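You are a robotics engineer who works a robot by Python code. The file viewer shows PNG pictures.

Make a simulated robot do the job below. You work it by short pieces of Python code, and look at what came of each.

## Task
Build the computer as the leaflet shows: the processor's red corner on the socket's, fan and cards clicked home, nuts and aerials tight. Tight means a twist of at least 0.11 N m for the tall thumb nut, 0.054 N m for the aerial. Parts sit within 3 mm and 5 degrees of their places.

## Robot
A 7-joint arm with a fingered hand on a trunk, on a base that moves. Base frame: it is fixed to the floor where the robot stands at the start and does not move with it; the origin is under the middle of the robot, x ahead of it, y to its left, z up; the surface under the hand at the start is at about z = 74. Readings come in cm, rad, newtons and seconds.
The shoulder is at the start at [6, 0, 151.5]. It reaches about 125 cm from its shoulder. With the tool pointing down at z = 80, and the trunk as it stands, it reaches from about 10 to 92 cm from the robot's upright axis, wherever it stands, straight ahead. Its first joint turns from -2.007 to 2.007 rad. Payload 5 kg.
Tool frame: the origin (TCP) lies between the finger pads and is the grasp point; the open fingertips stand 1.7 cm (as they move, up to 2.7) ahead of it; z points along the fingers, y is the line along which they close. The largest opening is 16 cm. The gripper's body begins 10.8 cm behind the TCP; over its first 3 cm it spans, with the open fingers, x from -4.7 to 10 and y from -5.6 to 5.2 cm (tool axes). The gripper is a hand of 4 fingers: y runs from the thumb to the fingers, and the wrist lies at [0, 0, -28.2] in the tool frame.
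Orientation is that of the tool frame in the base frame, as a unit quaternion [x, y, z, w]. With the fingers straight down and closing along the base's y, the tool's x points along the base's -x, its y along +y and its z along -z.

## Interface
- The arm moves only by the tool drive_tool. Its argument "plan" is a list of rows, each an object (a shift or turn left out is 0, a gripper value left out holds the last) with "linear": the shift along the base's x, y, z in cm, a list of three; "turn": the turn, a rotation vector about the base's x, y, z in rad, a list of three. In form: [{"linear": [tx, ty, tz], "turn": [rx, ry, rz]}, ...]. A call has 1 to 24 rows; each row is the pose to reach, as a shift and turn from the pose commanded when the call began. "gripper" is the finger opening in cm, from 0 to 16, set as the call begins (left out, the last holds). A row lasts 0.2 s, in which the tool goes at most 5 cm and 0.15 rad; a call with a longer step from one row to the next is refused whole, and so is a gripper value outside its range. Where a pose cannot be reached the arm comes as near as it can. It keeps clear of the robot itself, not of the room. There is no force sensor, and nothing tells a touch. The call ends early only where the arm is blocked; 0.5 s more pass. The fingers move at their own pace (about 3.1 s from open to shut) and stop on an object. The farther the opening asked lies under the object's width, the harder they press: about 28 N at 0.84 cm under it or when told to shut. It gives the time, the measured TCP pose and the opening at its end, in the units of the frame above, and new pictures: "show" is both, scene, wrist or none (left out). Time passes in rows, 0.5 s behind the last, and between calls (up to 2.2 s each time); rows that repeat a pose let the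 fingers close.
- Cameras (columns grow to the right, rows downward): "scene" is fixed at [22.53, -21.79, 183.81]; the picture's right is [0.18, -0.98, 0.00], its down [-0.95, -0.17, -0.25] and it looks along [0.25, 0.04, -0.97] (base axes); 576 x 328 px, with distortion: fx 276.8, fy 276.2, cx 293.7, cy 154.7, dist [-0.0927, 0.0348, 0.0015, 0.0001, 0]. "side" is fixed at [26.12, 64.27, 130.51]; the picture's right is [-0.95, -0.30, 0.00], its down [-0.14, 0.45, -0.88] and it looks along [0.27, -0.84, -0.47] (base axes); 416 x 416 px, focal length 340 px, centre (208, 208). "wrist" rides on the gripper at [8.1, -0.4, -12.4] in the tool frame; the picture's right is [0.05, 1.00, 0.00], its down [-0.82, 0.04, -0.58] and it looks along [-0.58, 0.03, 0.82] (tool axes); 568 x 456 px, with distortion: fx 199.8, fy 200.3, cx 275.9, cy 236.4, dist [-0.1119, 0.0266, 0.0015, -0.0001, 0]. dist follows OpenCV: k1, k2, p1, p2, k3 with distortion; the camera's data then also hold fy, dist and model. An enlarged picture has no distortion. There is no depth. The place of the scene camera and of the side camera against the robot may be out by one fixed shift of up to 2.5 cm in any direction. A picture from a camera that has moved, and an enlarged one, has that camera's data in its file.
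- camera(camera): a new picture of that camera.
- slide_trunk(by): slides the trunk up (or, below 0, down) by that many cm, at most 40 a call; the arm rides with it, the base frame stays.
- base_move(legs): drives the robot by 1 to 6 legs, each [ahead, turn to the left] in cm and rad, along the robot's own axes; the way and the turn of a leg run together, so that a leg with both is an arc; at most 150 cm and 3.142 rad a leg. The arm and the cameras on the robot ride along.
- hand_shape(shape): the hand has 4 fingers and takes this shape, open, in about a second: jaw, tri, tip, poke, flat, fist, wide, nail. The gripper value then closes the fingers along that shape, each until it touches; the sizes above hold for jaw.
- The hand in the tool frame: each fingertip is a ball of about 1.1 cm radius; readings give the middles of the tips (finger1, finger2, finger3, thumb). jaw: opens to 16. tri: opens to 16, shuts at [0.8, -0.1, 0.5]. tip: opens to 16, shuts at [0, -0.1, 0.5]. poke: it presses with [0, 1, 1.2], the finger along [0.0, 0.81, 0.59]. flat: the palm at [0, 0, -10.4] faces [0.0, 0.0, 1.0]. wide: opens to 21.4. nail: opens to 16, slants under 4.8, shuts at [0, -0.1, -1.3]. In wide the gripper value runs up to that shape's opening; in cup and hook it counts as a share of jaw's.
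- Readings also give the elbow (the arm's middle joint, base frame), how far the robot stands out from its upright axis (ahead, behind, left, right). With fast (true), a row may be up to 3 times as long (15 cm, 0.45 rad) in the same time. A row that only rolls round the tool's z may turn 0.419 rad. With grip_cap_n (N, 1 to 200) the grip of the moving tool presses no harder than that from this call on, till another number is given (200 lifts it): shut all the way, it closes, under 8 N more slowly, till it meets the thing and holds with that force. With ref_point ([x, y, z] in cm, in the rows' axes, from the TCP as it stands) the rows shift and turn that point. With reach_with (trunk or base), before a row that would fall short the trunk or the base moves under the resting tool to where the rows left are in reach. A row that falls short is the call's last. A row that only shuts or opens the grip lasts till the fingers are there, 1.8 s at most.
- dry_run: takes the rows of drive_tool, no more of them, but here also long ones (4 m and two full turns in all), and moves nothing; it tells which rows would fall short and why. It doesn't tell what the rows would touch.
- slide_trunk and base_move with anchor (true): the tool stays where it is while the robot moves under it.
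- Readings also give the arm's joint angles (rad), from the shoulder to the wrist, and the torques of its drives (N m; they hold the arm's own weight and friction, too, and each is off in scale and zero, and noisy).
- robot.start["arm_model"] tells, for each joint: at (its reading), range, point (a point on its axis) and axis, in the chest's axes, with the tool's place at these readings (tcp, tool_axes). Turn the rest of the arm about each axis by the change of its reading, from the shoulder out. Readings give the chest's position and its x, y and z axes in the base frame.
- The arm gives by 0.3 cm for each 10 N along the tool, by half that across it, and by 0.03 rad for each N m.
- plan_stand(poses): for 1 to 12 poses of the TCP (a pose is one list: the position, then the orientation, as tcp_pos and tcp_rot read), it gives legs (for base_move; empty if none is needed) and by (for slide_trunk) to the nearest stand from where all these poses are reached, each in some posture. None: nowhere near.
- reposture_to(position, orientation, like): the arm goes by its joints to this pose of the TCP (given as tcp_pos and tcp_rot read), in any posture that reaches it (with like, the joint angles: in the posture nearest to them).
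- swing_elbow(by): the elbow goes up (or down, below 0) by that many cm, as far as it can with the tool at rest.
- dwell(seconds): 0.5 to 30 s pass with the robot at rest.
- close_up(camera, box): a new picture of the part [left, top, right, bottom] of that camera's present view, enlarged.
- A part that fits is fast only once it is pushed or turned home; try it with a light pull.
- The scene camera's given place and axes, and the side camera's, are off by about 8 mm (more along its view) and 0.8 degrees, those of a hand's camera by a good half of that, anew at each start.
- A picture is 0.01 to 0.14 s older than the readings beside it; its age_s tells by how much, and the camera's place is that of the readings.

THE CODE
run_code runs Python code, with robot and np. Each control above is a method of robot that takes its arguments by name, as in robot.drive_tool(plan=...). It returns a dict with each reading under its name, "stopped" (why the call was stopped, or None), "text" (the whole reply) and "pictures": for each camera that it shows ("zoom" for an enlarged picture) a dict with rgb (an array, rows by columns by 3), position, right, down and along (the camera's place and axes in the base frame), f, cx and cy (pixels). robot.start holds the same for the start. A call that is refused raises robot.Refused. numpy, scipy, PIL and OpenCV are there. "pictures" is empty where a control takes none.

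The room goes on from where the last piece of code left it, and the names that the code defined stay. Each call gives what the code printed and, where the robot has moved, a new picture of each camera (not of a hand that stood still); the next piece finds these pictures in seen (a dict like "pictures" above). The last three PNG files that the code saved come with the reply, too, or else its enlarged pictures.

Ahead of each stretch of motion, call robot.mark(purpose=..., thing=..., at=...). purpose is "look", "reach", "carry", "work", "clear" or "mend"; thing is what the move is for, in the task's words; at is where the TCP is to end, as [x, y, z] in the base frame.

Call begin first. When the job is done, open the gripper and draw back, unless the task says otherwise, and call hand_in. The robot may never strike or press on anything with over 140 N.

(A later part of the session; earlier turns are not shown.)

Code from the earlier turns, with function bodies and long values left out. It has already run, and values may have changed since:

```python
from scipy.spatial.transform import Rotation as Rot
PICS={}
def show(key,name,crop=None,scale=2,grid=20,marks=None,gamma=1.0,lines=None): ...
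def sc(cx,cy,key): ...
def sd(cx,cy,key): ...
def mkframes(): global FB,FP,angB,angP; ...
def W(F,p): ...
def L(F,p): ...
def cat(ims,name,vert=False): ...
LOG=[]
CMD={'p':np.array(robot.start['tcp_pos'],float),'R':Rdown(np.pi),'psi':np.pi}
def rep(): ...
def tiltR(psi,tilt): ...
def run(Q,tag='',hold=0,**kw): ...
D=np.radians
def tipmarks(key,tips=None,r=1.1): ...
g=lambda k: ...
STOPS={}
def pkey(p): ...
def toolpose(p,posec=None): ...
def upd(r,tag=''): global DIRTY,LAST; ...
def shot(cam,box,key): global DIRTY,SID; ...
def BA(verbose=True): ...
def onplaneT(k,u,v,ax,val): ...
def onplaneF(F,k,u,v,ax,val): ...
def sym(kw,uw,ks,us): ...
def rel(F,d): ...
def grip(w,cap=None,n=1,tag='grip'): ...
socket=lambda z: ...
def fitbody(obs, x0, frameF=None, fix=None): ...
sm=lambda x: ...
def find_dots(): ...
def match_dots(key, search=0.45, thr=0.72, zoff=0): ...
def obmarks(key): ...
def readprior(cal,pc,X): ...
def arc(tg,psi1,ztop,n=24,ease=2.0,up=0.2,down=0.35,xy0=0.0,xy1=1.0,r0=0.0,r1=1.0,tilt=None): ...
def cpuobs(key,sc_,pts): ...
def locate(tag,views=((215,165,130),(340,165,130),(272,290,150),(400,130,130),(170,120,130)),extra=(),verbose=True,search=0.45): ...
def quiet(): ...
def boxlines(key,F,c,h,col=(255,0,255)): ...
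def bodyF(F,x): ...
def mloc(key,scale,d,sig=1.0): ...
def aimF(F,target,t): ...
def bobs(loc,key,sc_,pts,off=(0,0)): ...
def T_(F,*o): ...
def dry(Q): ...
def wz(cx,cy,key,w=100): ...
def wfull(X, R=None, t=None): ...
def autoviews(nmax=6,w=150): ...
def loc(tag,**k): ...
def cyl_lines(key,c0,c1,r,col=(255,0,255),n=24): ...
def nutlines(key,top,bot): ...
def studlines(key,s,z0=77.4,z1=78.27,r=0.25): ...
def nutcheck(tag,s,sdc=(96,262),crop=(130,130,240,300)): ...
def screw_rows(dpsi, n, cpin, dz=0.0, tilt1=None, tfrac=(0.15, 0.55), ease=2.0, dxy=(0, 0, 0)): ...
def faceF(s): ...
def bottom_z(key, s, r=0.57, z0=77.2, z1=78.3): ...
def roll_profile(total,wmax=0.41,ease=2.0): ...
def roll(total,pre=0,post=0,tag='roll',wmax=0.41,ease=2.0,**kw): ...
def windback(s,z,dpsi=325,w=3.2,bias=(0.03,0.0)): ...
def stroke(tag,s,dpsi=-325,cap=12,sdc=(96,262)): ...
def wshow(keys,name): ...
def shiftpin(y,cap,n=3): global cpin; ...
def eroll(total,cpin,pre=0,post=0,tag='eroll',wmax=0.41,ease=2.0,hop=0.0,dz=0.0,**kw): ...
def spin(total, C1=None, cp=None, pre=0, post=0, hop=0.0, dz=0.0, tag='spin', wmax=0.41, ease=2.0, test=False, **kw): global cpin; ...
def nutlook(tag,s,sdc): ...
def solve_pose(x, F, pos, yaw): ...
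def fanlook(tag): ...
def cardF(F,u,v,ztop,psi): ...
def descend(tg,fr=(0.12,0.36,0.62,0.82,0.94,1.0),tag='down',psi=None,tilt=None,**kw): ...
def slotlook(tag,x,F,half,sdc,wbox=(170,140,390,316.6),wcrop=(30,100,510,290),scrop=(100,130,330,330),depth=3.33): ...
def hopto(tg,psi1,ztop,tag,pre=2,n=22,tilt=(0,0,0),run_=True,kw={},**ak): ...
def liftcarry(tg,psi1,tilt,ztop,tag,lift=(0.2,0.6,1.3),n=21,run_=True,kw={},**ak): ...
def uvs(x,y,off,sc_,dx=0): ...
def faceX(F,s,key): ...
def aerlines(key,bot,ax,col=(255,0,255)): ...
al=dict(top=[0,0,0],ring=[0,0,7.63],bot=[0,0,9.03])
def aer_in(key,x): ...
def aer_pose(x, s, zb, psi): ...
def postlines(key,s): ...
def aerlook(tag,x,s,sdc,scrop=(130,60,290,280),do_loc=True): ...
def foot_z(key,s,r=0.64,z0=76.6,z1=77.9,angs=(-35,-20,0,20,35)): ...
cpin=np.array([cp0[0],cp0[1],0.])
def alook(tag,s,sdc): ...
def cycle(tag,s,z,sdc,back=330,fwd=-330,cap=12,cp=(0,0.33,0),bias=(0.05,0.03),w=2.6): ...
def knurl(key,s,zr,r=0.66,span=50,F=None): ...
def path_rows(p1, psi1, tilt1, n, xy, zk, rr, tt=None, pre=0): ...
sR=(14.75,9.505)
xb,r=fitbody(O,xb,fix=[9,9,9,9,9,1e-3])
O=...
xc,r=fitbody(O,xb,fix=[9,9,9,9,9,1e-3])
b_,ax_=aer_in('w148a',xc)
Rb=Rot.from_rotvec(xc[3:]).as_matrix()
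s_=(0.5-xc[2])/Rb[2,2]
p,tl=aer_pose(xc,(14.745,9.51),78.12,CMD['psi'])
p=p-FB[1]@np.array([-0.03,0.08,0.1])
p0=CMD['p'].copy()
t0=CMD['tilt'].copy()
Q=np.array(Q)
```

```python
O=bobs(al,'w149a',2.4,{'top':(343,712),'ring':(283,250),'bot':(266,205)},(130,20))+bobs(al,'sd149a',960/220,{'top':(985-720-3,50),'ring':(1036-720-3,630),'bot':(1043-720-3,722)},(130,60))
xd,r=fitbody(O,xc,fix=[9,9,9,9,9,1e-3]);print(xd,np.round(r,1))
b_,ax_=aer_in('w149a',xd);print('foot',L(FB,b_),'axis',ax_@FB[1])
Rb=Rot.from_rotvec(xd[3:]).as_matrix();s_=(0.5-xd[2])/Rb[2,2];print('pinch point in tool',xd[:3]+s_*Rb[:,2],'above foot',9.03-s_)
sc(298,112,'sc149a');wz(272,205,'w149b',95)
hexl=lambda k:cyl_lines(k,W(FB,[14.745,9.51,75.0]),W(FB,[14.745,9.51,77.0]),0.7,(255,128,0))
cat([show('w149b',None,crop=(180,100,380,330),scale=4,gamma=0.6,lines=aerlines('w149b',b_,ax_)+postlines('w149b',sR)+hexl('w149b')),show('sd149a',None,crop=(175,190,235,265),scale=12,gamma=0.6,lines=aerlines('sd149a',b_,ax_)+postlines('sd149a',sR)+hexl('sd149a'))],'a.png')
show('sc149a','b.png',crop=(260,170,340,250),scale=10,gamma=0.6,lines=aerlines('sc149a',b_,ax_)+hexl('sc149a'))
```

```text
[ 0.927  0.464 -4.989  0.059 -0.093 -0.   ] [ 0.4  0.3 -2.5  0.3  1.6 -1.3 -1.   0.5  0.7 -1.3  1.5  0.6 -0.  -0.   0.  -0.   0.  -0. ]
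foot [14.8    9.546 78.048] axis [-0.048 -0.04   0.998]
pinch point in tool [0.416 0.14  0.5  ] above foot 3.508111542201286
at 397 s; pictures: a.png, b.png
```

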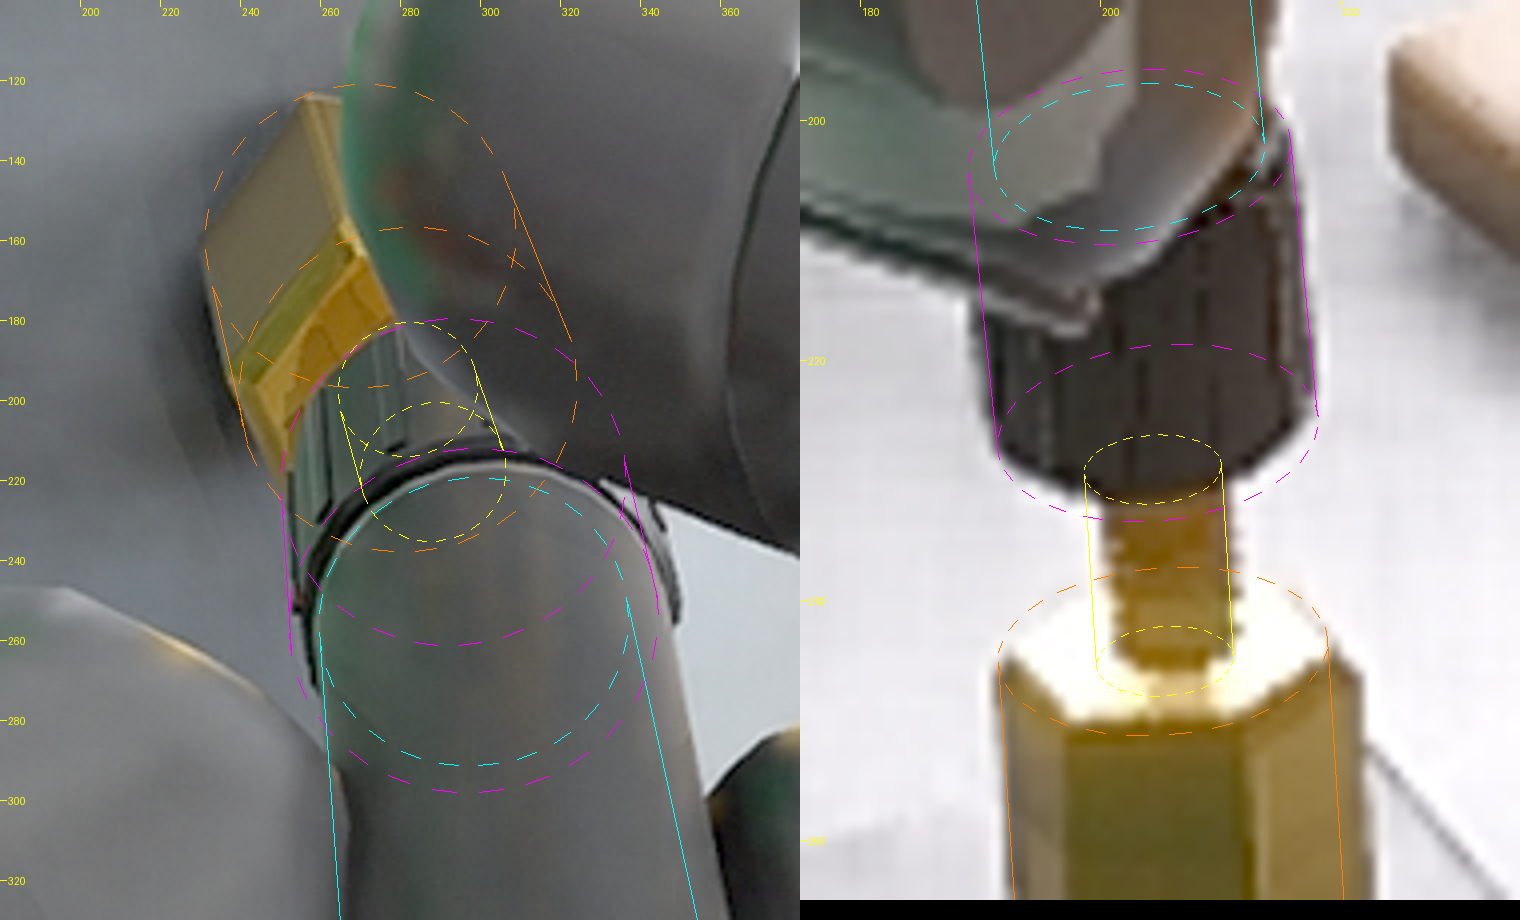

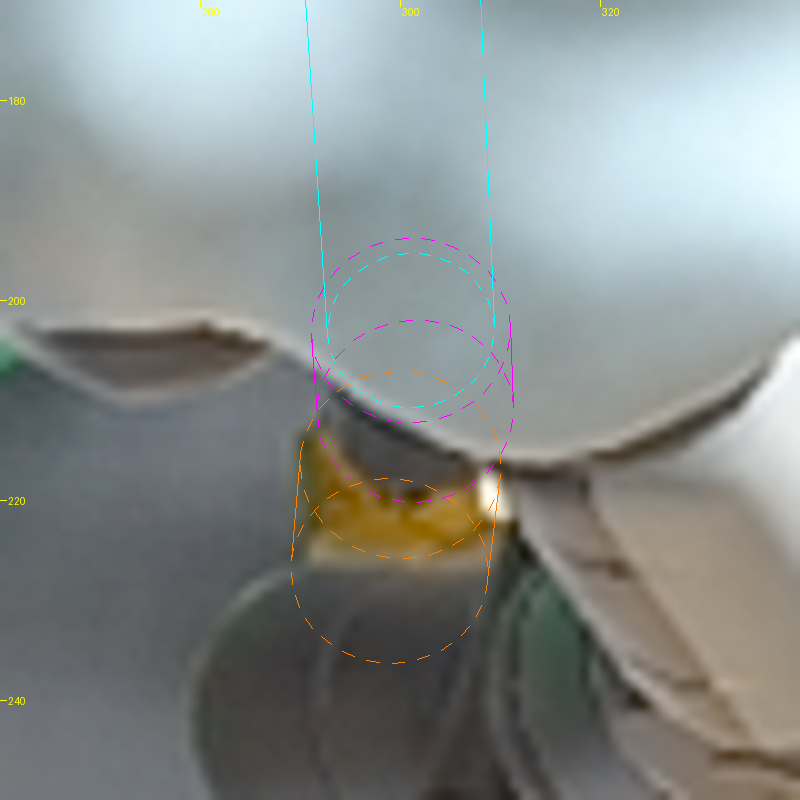

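```python
robot.mark(purpose='carry',thing='second aerial',at=[float(x) for x in CMD['p']-[0,0,0.85]])
descend(rel(FB,[0.02,-0.06,-0.48]),fr=(0.2,0.55,0.85,1.0),tag='aerial2 on')
R,t=loc('w150');shot('wrist',[205,175,365,303.4],'w150a');sd(167,222,'sd150a');wz(272,205,'w150b',95)
b_,ax_=aer_in('w150a',xd);print('foot',L(FB,b_),'axis',ax_@FB[1],foot_z('sd150a',sR))
cat([show('w150a',None,crop=(130,20,430,420),scale=2.25,gamma=0.6,lines=aerlines('w150a',b_,ax_)+postlines('w150a',sR)),show('sd150a',None,crop=(175,190,235,265),scale=12,gamma=0.6,lines=aerlines('sd150a',b_,ax_)+postlines('sd150a',sR))],'a.png')
```

```text
t 398.4 stop None tcp [66.01, -17.24, 81.46] err [ 0.214 -0.13   0.049] rot err [0.002 0.002 0.001] psi 352.0 gap 0.32
  tips [[3.01, 0.57, 0.64], [0.04, 1.6, 0.56], [-3.04, 0.8, 0.46], [0.03, -1.54, 0.38]] 
  q [-0.508, 1.81, -0.908, 1.602, -1.196, -0.791, -2.751] tau [-0.63, -41.24, -7.66, 6.75, 0.07, 0.3, -0.19] chest [0.0, -0.01, 151.93]
locate 58 dots rms 0.85 B: [14.754  8.93  81.445] true-cmd [-0.094  0.077  0.034] rot(B axes, mrad) [-0.1  0.5  0.9] corr [ 0.156  0.027 -0.07   0.    -0.001  0.001]
foot [14.81   9.558 77.507] axis [-0.047 -0.04   0.998] 77.64
at 398 s; pictures: scene, wrist, side, a.png
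```

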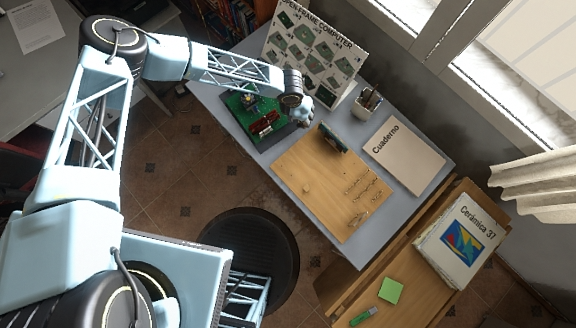

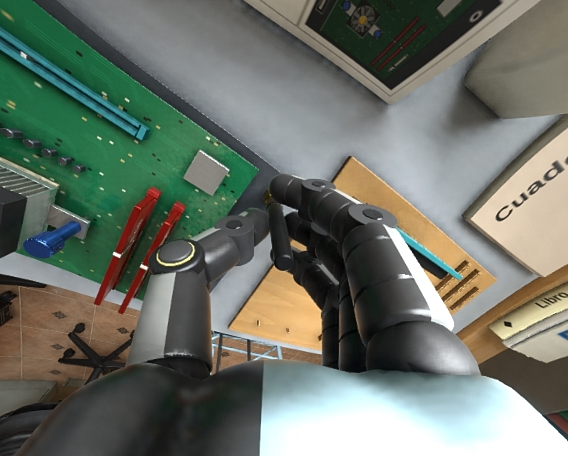

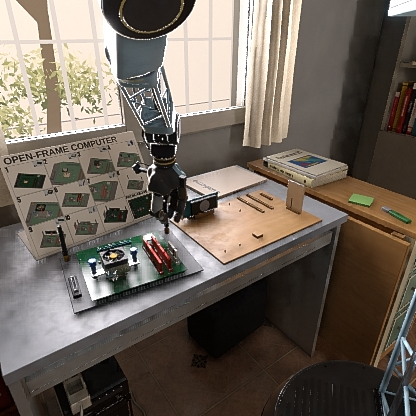

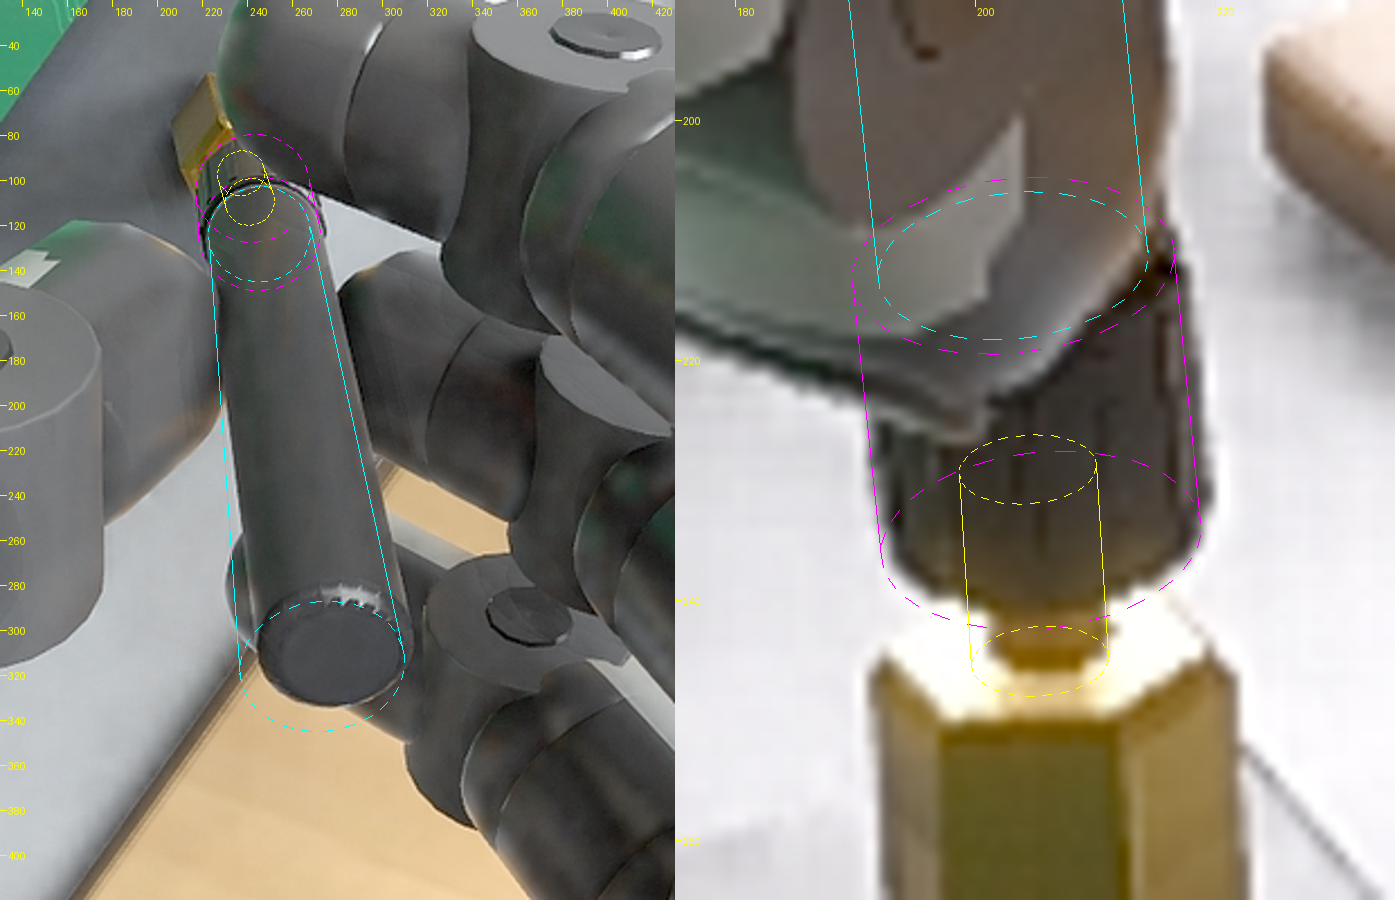

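```python
for k in ['w147a','w148a','w149a','w150a']:
    S=STOPS[PICS[k]['stop']];print(k,'true-read',np.round((toolpose(PICS[k])[1]-S['read'])@FB[1],3))
cp=np.array([0.416,0.17,0.5])
print('pinch cmd',L(FB,CMD['p']+CMD['R']@cp),'true',L(FB,t+R@cp))
for i in (127,128,129,130,131,132): print(LOG[i][0],LOG[i][2],Rot.from_matrix(LOG[i][3]).as_rotvec())
```

```text
w147a true-read [ 0.016 -0.046  0.153]
w148a true-read [ 0.038 -0.073  0.048]
w149a true-read [-0.048 -0.024 -0.014]
w150a true-read [-0.04  -0.167 -0.015]
pinch cmd [14.763  9.359 80.978] true [14.669  9.436 81.012]
carry aerial1 [86.438  4.133 82.004] [2.86  0.902 0.087]
aerial on [86.39   4.056 80.784] [2.88  0.908 0.093]
screw aerial1 a [86.914  3.7   80.695] [ 0.813 -3.035 -0.   ]
screw aerial1 a2 [86.382  3.775 80.695] [2.492 1.912 0.   ]
wind back [86.466  4.075 80.7  ] [2.902 1.202 0.   ]
stroke [86.386  3.956 80.7  ] [2.492 1.912 0.   ]
at 398 s; pictures: none, as the robot has not moved
```

```python
C0=CMD['p']+CMD['R']@cp;C1=W(FB,[14.80,9.48,C0[2]-0.45]);t0=CMD['tilt'].copy();t1=np.array([-0.07,0.09,0])
Q=np.array([np.r_[C0+(C1-C0)*[g,g,f]-tiltR(CMD['psi'],t0+(t1-t0)*g)@cp,CMD['psi'],t0+(t1-t0)*g] for g,f in[(0.4,0.2),(0.85,0.55),(1,0.85),(1,1)]])
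keep=dict(CMD);CMD.update(p=Q[-1,:3].copy(),tilt=t1.copy(),R=tiltR(CMD['psi'],t1))
Q2=screw_rows(D(-152),20,cp,dz=-0.1,tilt1=[0,0,0],tfrac=(0.45,1));CMD.update(keep)
Q=np.r_[Q,Q2];assert dry(Q)
robot.mark(purpose='work',thing='second aerial',at=[float(x) for x in Q[-1,:3]])
run(Q,'screw aerial2 a')
R,t=alook('151',sR,(167,226));print(knurl('sd151a',sR,(77.6,78.2)))
```

```text
every row is in reach
t 403.5 stop None tcp [66.98, -17.51, 81.05] err [0.247 0.016 0.122] rot err [0.004 0.001 0.005] psi 200.0 gap 0.06
  tips [[2.93, 0.21, 0.44], [0.04, 1.6, 0.56], [-2.99, 0.64, 0.51], [-0.02, -1.43, 0.47]] 
  q [-0.298, 1.689, -0.771, 1.494, -1.477, -0.773, -0.07] tau [0.78, -41.28, -6.44, 4.15, -0.66, 0.37, -0.41] chest [0.04, 0.03, 151.65]
locate 9 dots rms 0.68 B: [14.493  9.959 81.043] true-cmd [-0.009  0.142  0.115] rot(B axes, mrad) [-3.   2.  23.2] corr [-0.017  0.061  0.033  0.001  0.     0.019]
foot 77.36 axis in tool [0.425 0.301 0.501]
(20.5, np.float64(0.37))
at 403 s; pictures: scene, wrist, side, a.png
```

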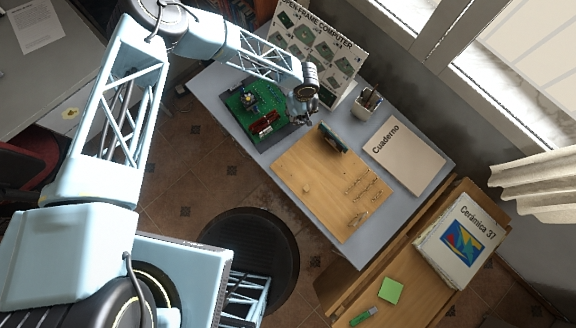

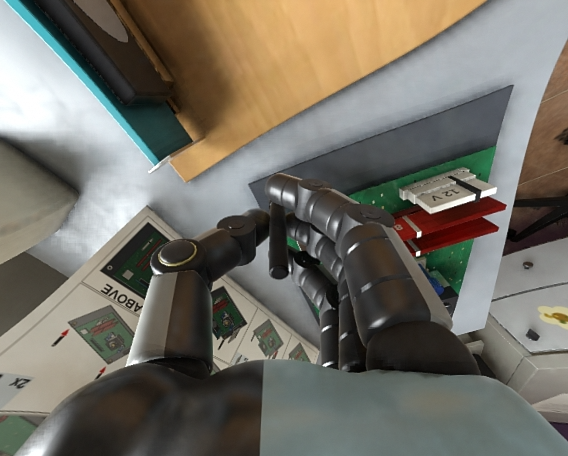

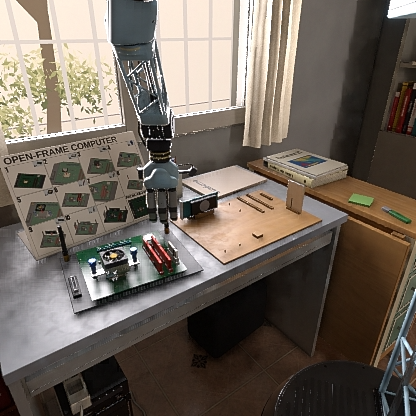

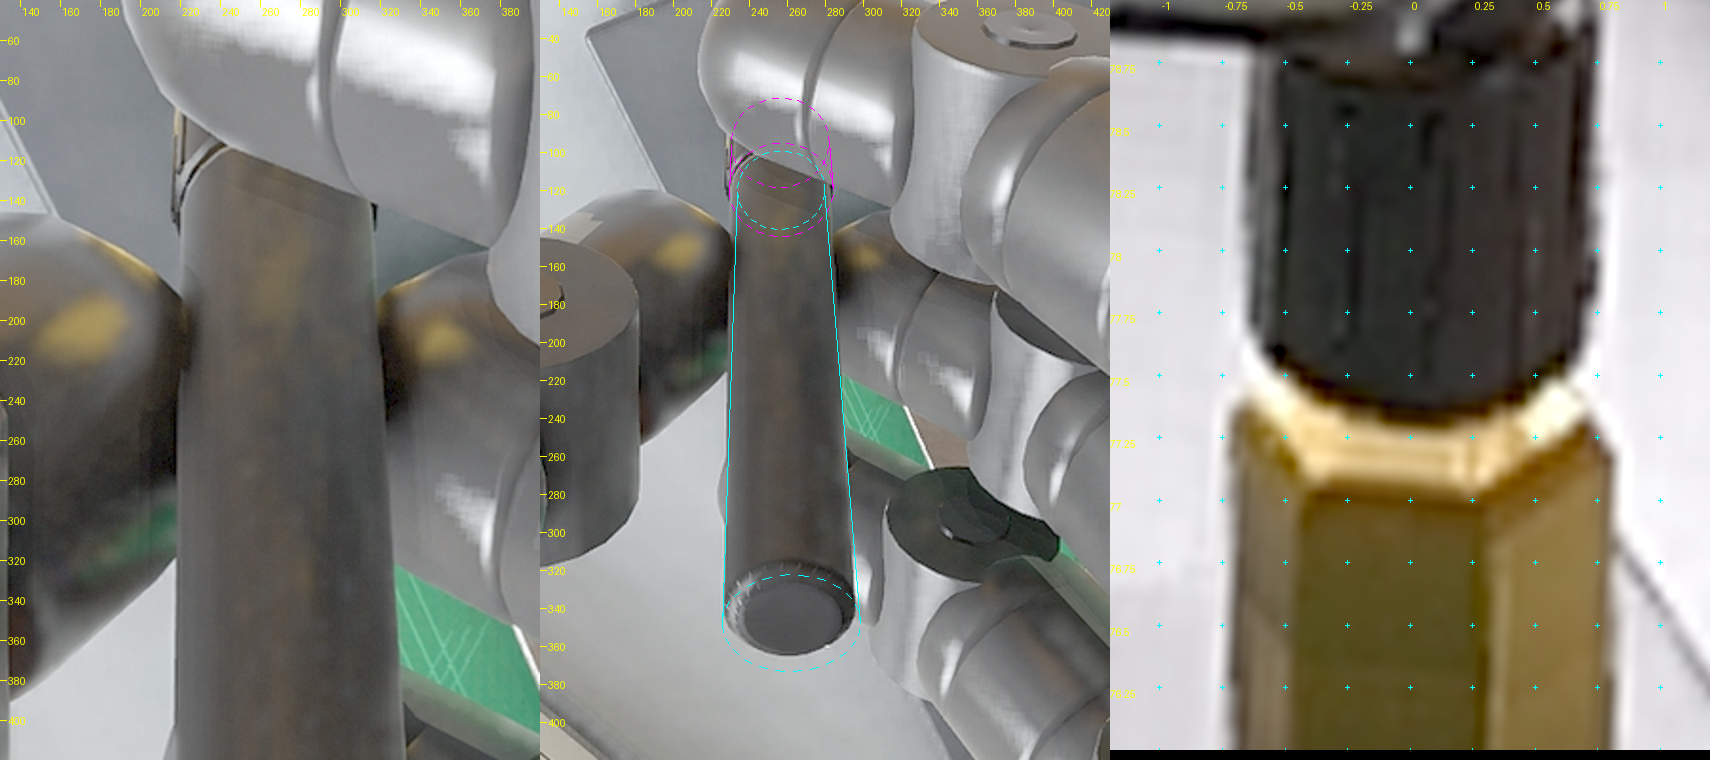

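```python
C1=W(FB,[14.79,9.46,CMD['p'][2]])
assert spin(D(-168),C1,cp=(0.42,0.22,0),pre=1,dz=-0.04,test=True)
spin(D(-168),C1,cp=(0.42,0.22,0),pre=1,dz=-0.04,tag='screw aerial2 a2')
R,t=alook('152',sR,(167,226));print(knurl('sd152a',sR,(77.6,78.2)))
```

```text
10 rows
every row is in reach
10 rows
t 406.1 stop None tcp [65.91, -17.67, 80.99] err [ 0.106 -0.146  0.102] rot err [-0.001 -0.003 -0.005] psi 32.0 gap 0.04
  tips [[2.93, 0.21, 0.44], [0.05, 1.59, 0.59], [-2.99, 0.64, 0.51], [-0.02, -1.43, 0.47]] 
  q [-0.229, 1.625, -0.66, 1.522, -1.541, -0.658, 2.822] tau [-2.62, -46.33, -2.23, 0.83, 0.45, -0.32, -0.18] chest [-0.03, 0.2, 151.67]
locate 36 dots rms 0.80 B: [15.259  9.153 80.947] true-cmd [0.116 0.01  0.06 ] rot(B axes, mrad) [ 7.   3.1 -3.1] corr [ 0.097  0.088  0.023 -0.003 -0.004  0.003]
foot 77.31 axis in tool [0.578 0.211 0.504]
(3.1, np.float64(0.24))
at 406 s; pictures: scene, wrist, side, a.png
```

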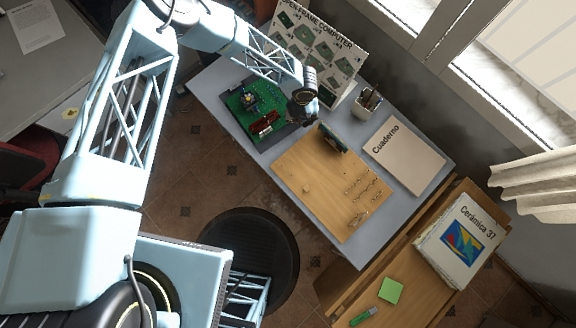

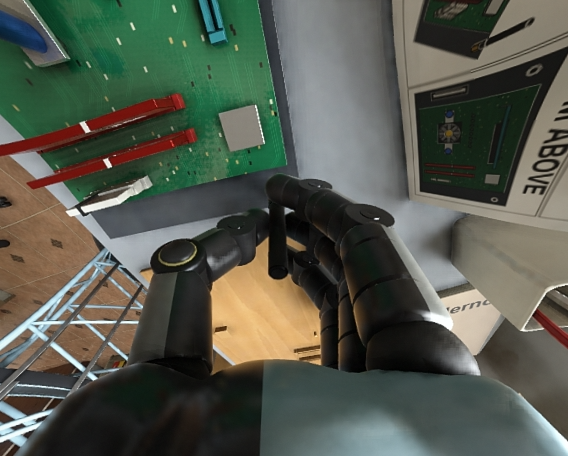

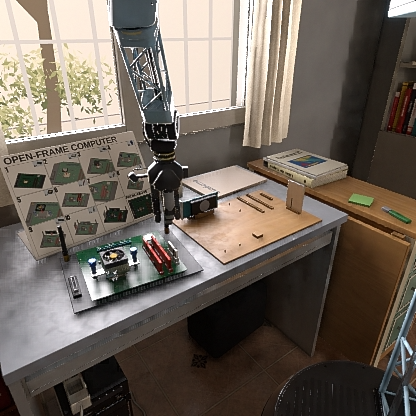

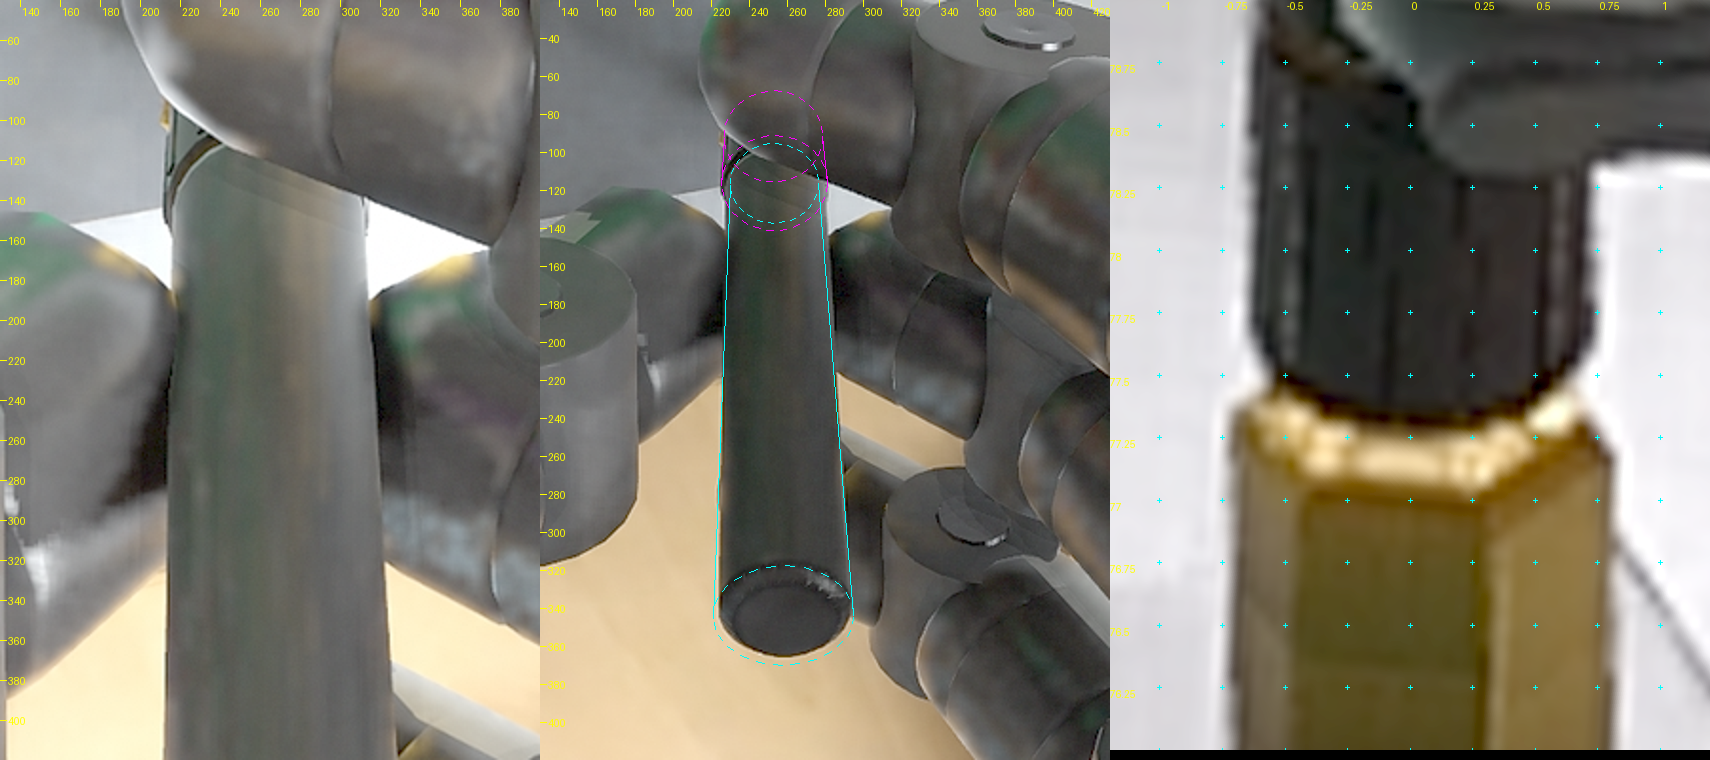

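```python
sR=(14.755,9.515)
R,t=cycle('153',sR,81.5,(167,226),back=328,fwd=-331,cap=12,cp=(0,0.42,0),bias=(0.0,-0.04))
print(knurl('sd153a',sR,(77.6,78.2)))
```

```text
18 rows
every row is in reach
18 rows
t 411.0 stop None tcp [66.44, -17.13, 81.47] err [ 0.129 -0.077 -0.03 ] rot err [-0.002  0.002  0.002] psi 360.0 gap 2.63
  tips [[2.98, 2.31, 0.61], [0.06, 2.28, 0.61], [-2.99, 2.39, 0.56], [0.05, -2.6, 0.44]] 
  q [-0.471, 1.876, -1.016, 1.52, -1.246, -1.025, -2.8] tau [-1.05, -42.23, -9.92, 6.49, -0.16, 0.02, -0.07] chest [0.0, 0.2, 151.71]
locate 61 dots rms 0.82 B: [14.505  9.199 81.456] true-cmd [ 0.054  0.014 -0.044] rot(B axes, mrad) [ 2.3 -1.7 -2. ] corr [ 0.004 -0.124 -0.072 -0.001  0.001 -0.002]
axis in tool [0.057 0.398 0.501]
20 rows
every row is in reach
20 rows
t 417.1 stop None tcp [66.13, -17.02, 81.33] err [-0.017  0.074 -0.17 ] rot err [ 0.003  0.003 -0.009] psi 29.0 gap 0.08
  tips [[3.01, 0.04, 0.39], [0.06, 1.96, 0.55], [-3.06, 0.47, 0.47], [-0.01, -1.09, 0.3]] 
  q [-0.234, 1.614, -0.656, 1.522, -1.564, -0.66, 2.901] tau [-2.69, -50.35, -7.56, 0.54, 0.59, 0.17, -0.07] chest [0.01, 0.18, 151.63]
locate 33 dots rms 0.88 B: [14.51   8.924 81.389] true-cmd [-0.085 -0.171 -0.111] rot(B axes, mrad) [-3.8  2.6 -3.6] corr [ 0.156 -0.068  0.011 -0.    -0.002  0.006]
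foot 77.21 axis in tool [-0.057  0.64   0.497]
(3.4, np.float64(0.32))
at 417 s; pictures: scene, wrist, side, a.png
```

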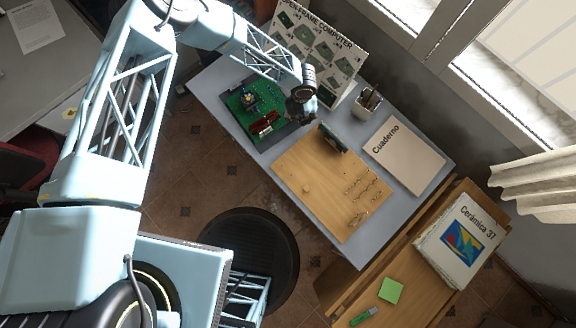

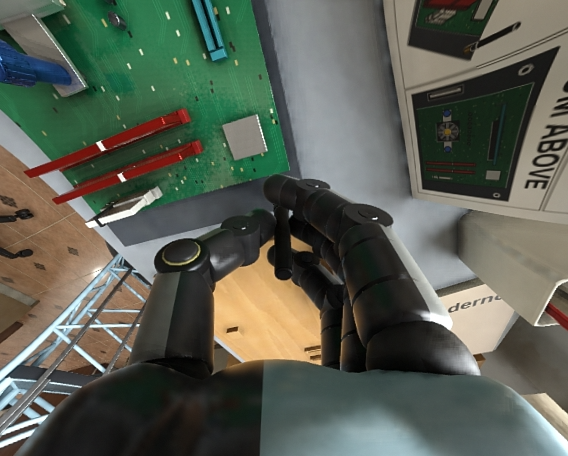

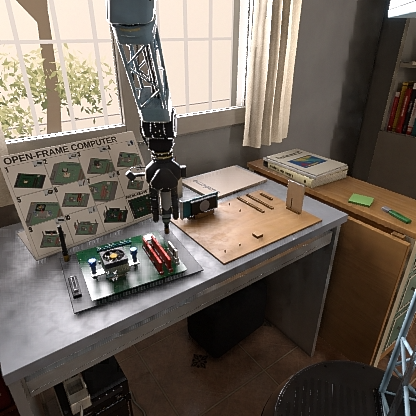

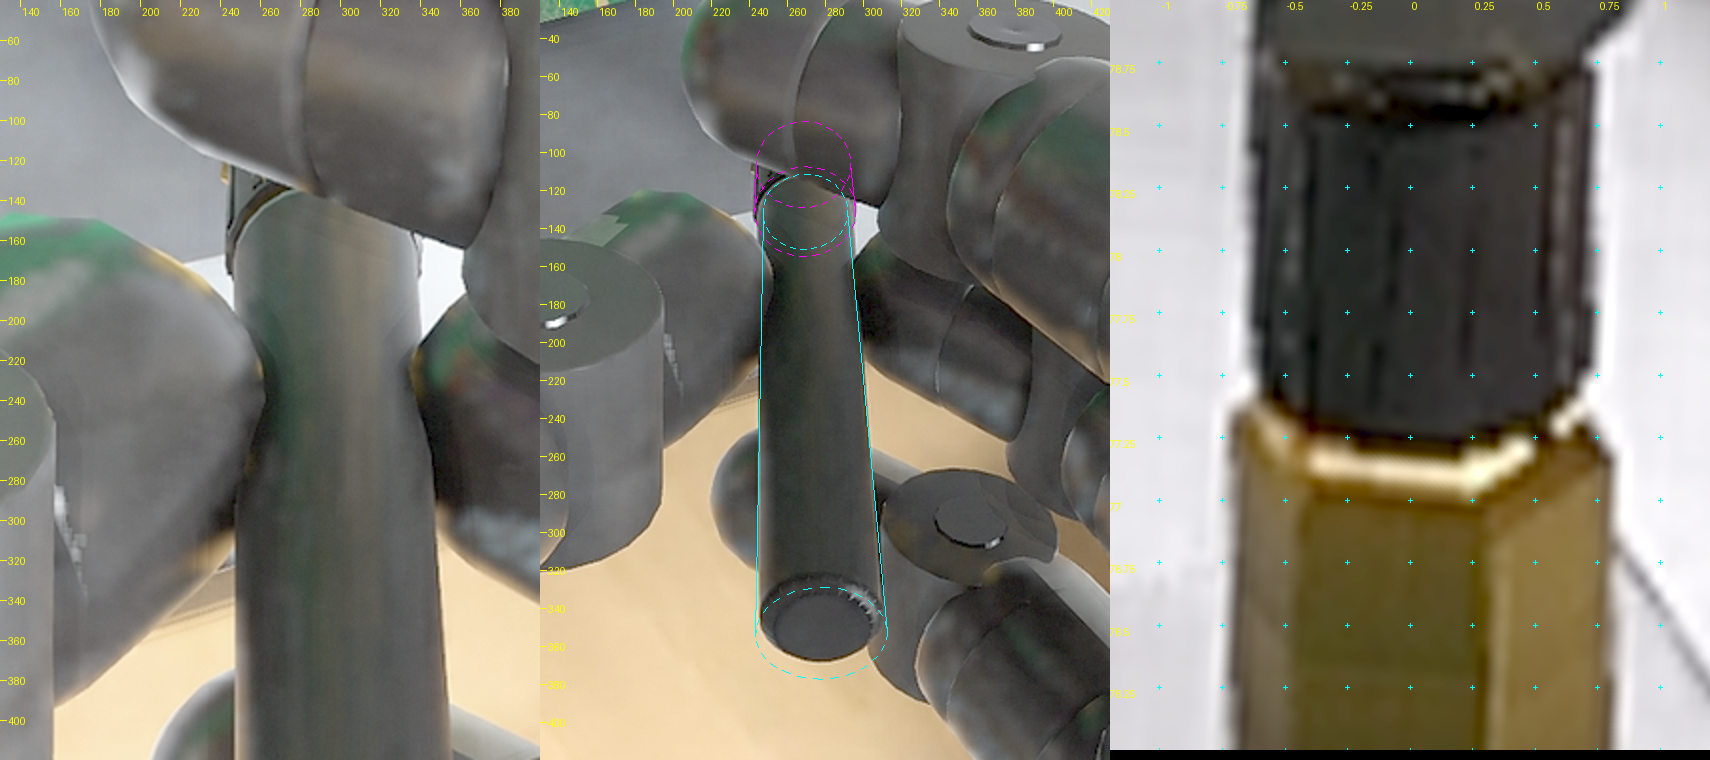

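```python
R,t=cycle('154',sR,81.42,(167,226),back=333,fwd=-334,cap=12,cp=(0,0.42,0),bias=(0.02,0.02))
print(knurl('sd154a',sR,(77.5,78.2)))
```

```text
19 rows
every row is in reach
19 rows
t 423.1 stop None tcp [66.49, -17.07, 81.42] err [0.164 0.039 0.   ] rot err [-0.002  0.002  0.005] psi 362.0 gap 2.52
  tips [[2.99, 2.21, 0.63], [0.07, 2.39, 0.68], [-2.98, 2.27, 0.62], [-0.04, -2.62, 0.41]] 
  q [-0.452, 1.854, -0.99, 1.511, -1.274, -0.993, -2.841] tau [-0.51, -42.75, -8.77, 4.97, -0.04, 0.07, -0.15] chest [0.01, 0.02, 151.94]
locate 58 dots rms 0.77 B: [14.362  9.334 81.42 ] true-cmd [-0.119  0.099 -0.   ] rot(B axes, mrad) [ 2.9 -1.4  3.8] corr [-0.035 -0.007  0.061 -0.    -0.001  0.001]
axis in tool [-0.157  0.402  0.501]
20 rows
every row is in reach
20 rows
t 429.1 stop None tcp [66.1, -16.99, 81.29] err [ 0.066  0.163 -0.13 ] rot err [0.003 0.003 0.   ] psi 28.0 gap 0.01
  tips [[3.01, 0.29, 0.28], [0.01, 1.95, 0.68], [-3.01, 0.52, 0.41], [0.03, -1.03, 0.36]] 
  q [-0.232, 1.611, -0.654, 1.527, -1.564, -0.66, 2.909] tau [2.97, -48.0, -9.43, 2.13, -0.29, 1.04, -0.26] chest [0.01, 0.12, 151.51]
locate 44 dots rms 1.04 B: [14.54   8.92  81.365] true-cmd [-0.175 -0.133 -0.055] rot(B axes, mrad) [-2.1  2.8  3.4] corr [ 0.164  0.012 -0.054 -0.001 -0.002  0.007]
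foot 77.035 axis in tool [-0.02   0.634  0.498]
(6.6, np.float64(0.34))
at 429 s; pictures: scene, wrist, side, a.png
```

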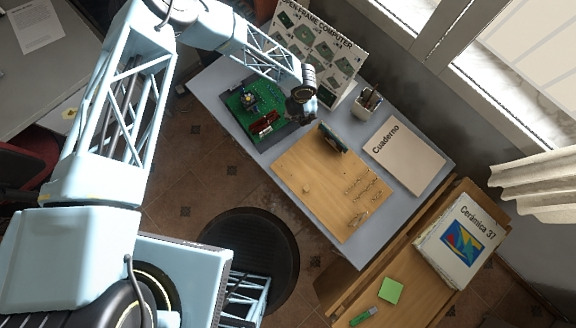

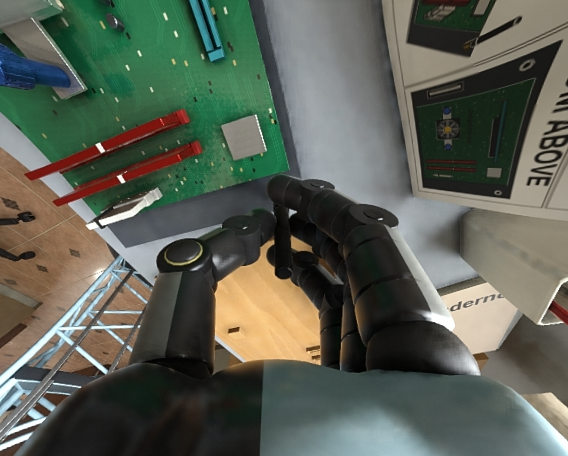

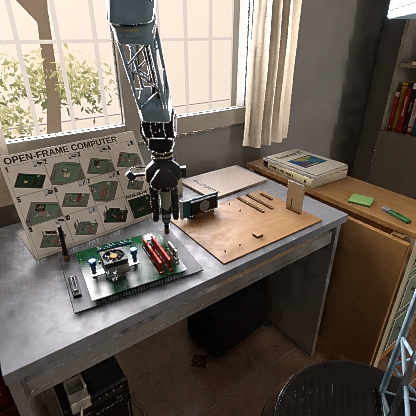

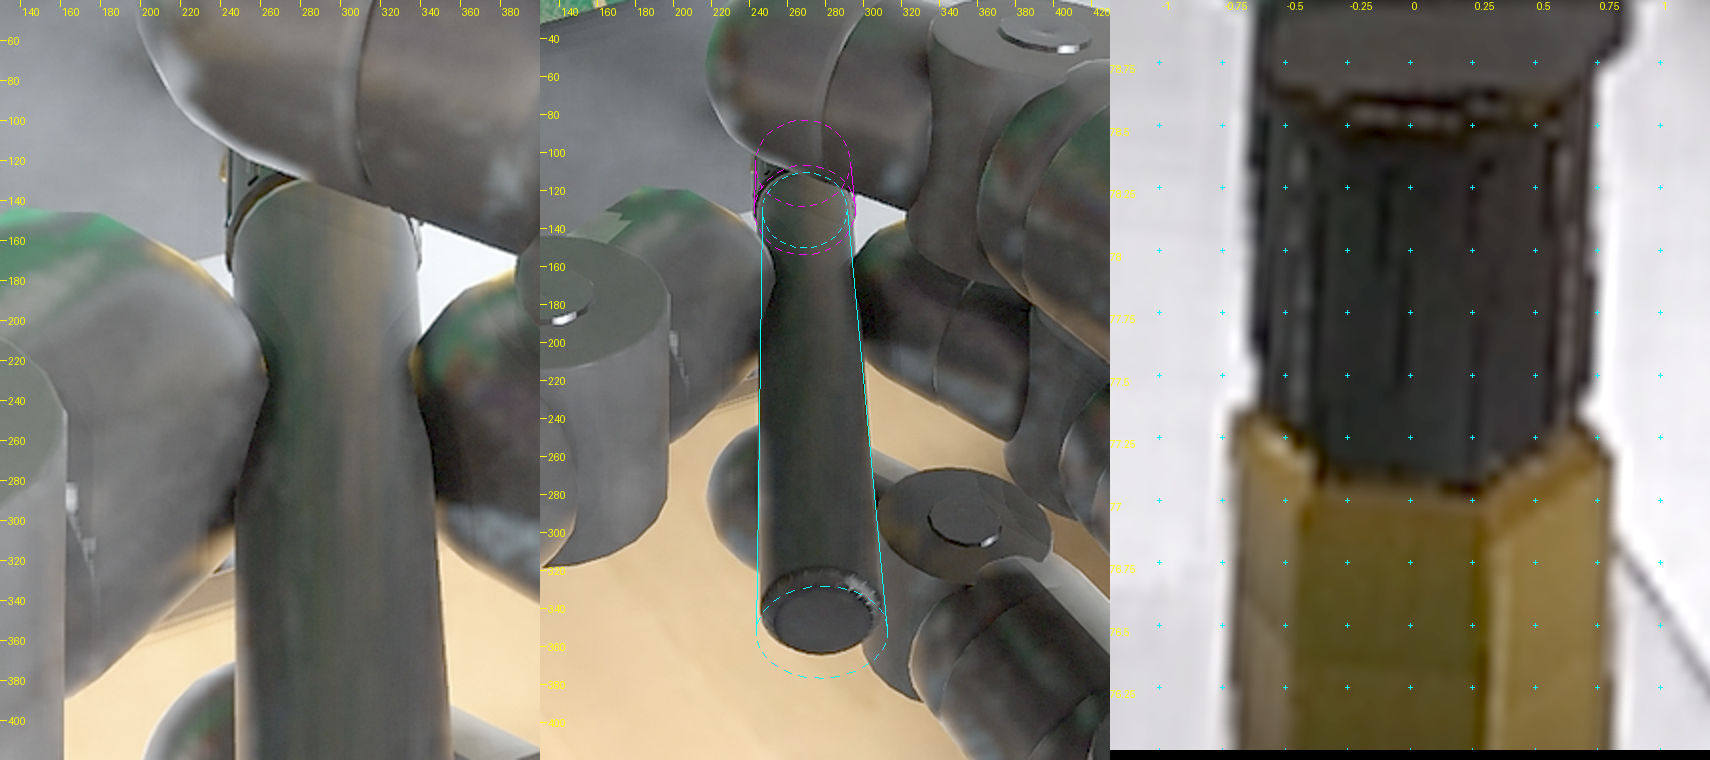

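```python
C1=cycle('155',sR,81.35,(167,226),back=125,fwd=0,cp=(0,0.55,0),bias=(0.05,0.04))
R,t=alook('155',sR,(167,226));print(knurl('sd155a',sR,(77.4,78.2)),C1,CMD['p']+CMD['R']@cpin)
```

```text
11 rows
every row is in reach
11 rows
t 432.8 stop None tcp [66.19, -18.13, 81.39] err [ 0.105 -0.076  0.04 ] rot err [-0.002  0.001  0.007] psi 153.0 gap 2.65
  tips [[2.94, 2.32, 0.64], [-0.02, 2.4, 0.57], [-2.97, 2.33, 0.6], [-0.05, -2.58, 0.37]] 
  q [-0.239, 1.634, -0.688, 1.517, -1.539, -0.686, 0.714] tau [-1.85, -46.48, -5.14, 1.78, -0.25, -0.17, -0.01] chest [0.15, 0.0, 151.79]
locate 41 dots rms 1.22 B: [15.497  9.634 81.338] true-cmd [ 0.165 -0.079 -0.012] rot(B axes, mrad) [-1.8 -1.7 -6.2] corr [ 0.062 -0.037 -0.082 -0.001 -0.    -0.013]
axis in tool [-0.096  0.746  0.499]
locate 41 dots rms 1.22 B: [15.497  9.634 81.338] true-cmd [ 0.165 -0.079 -0.012] rot(B axes, mrad) [-1.8 -1.7 -6.2] corr [ 0.062 -0.037 -0.082 -0.001 -0.    -0.013]
foot 77.045 axis in tool [-0.096  0.746  0.499]
(3.6, np.float64(0.2)) [ 66.439 -17.507  81.35 ] [ 66.335 -17.564  81.35 ]
at 433 s; pictures: scene, wrist, side, a.png
```

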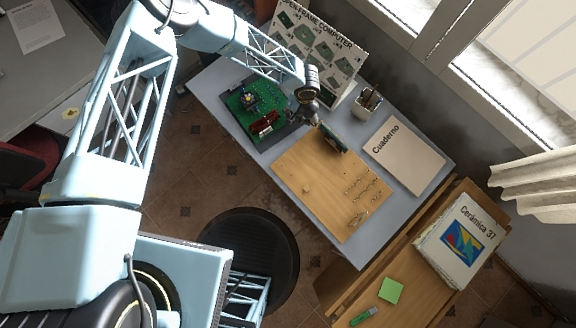

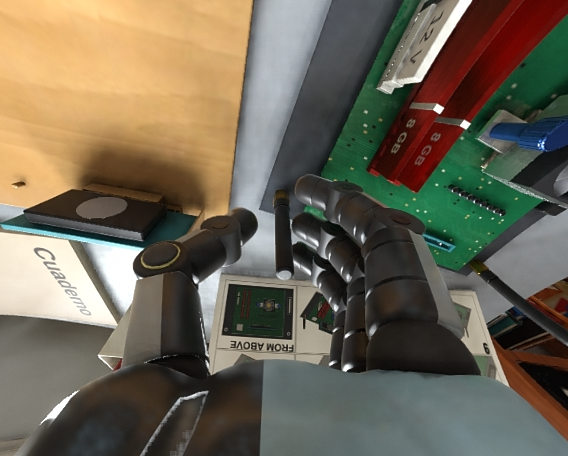

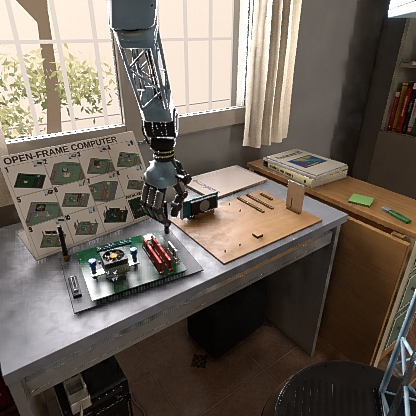

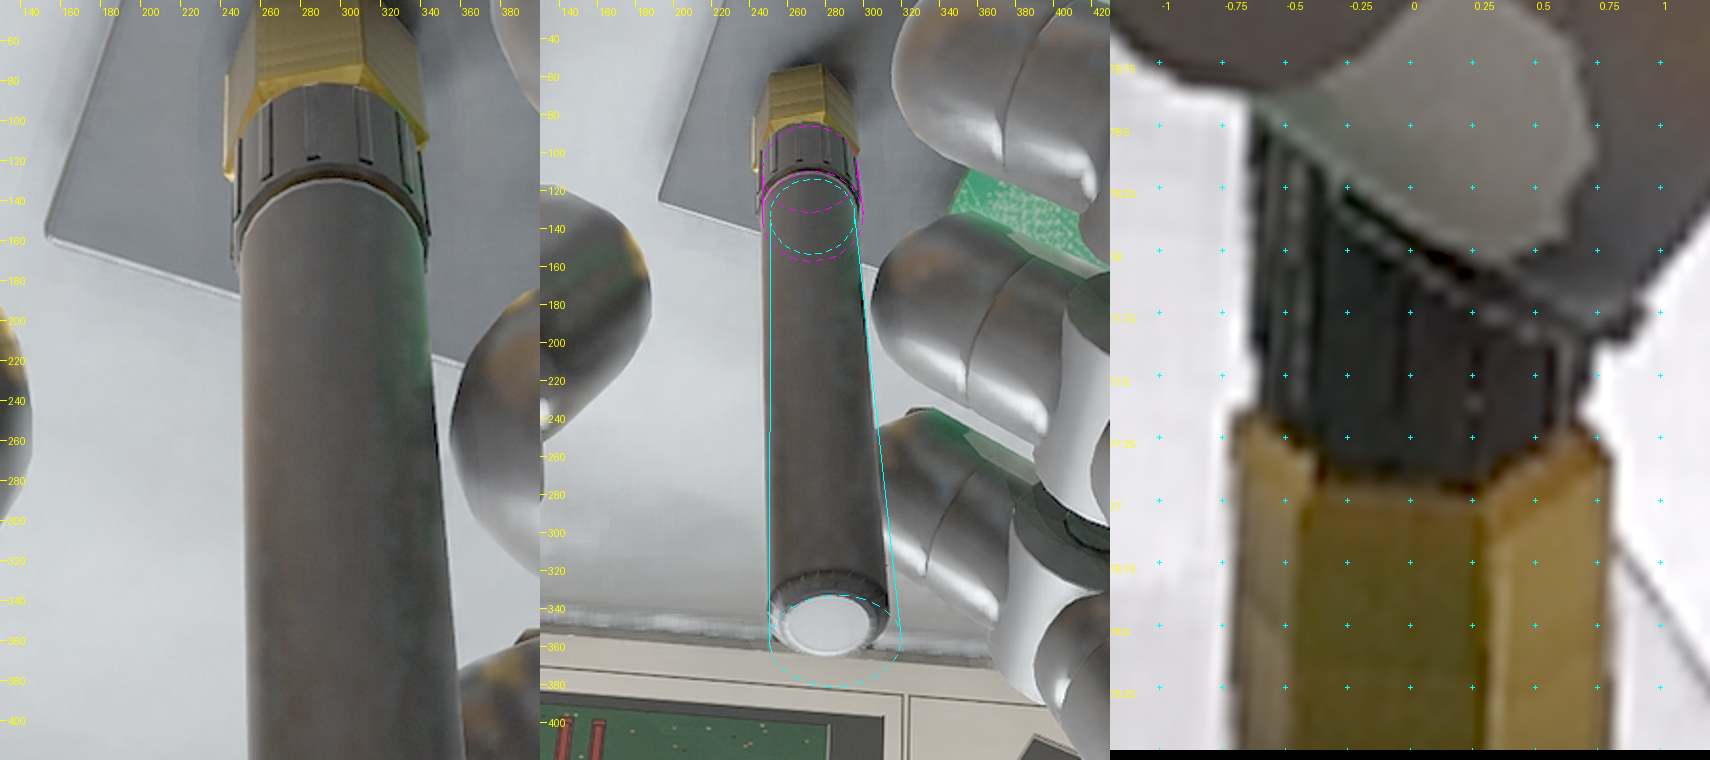

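```python
wz(65,215,'w155g1',130);wz(175,215,'w155g2',130)
print(knurl('sd155a',sR,(77.3,77.6)))
C=CMD['p']+CMD['R']@cpin+CMD['R']@np.array([0,0.06,0])
assert spin(D(-45),C,cp=(0,0.55,0),pre=5,wmax=0.2,test=True)
spin(D(-45),C,cp=(0,0.55,0),pre=5,wmax=0.2,tag='tighten aerial2',gripper=0,grip_cap_n=24)
R,t=alook('156',sR,(167,226));print(knurl('sd156a',sR,(77.4,78.2)),knurl('sd156a',sR,(77.3,77.6)))
cat([show('w155g1',None,scale=1.6,gamma=0.7),show('w155g2',None,scale=1.6,gamma=0.7)],'b.png')
```

```text
(8.5, np.float64(0.33))
10 rows
every row is in reach
10 rows
t 436.4 stop None tcp [65.72, -17.76, 81.28] err [-0.119 -0.079 -0.07 ] rot err [ 0.001  0.002 -0.003] psi 108.0 gap 0.0
  tips [[2.97, -0.7, 0.09], [0.04, 2.18, 0.62], [-2.96, -0.58, 0.1], [0.02, -0.81, 0.31]] 
  q [-0.232, 1.625, -0.668, 1.527, -1.545, -0.668, 1.497] tau [-4.08, -53.35, -5.6, -2.03, 1.12, -0.23, -0.29] chest [0.1, -0.04, 151.8]
locate 24 dots rms 1.32 B: [15.52   9.068 81.3  ] true-cmd [ 0.288 -0.209 -0.05 ] rot(B axes, mrad) [-3.6 -1.9 10.2] corr [ 0.01  -0.037 -0.062  0.     0.002  0.013]
foot 77.05 axis in tool [-0.041  0.886  0.497]
(21.2, np.float64(0.27)) (22.9, np.float64(0.37))
at 436 s; pictures: scene, wrist, side, a.png, b.png
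```

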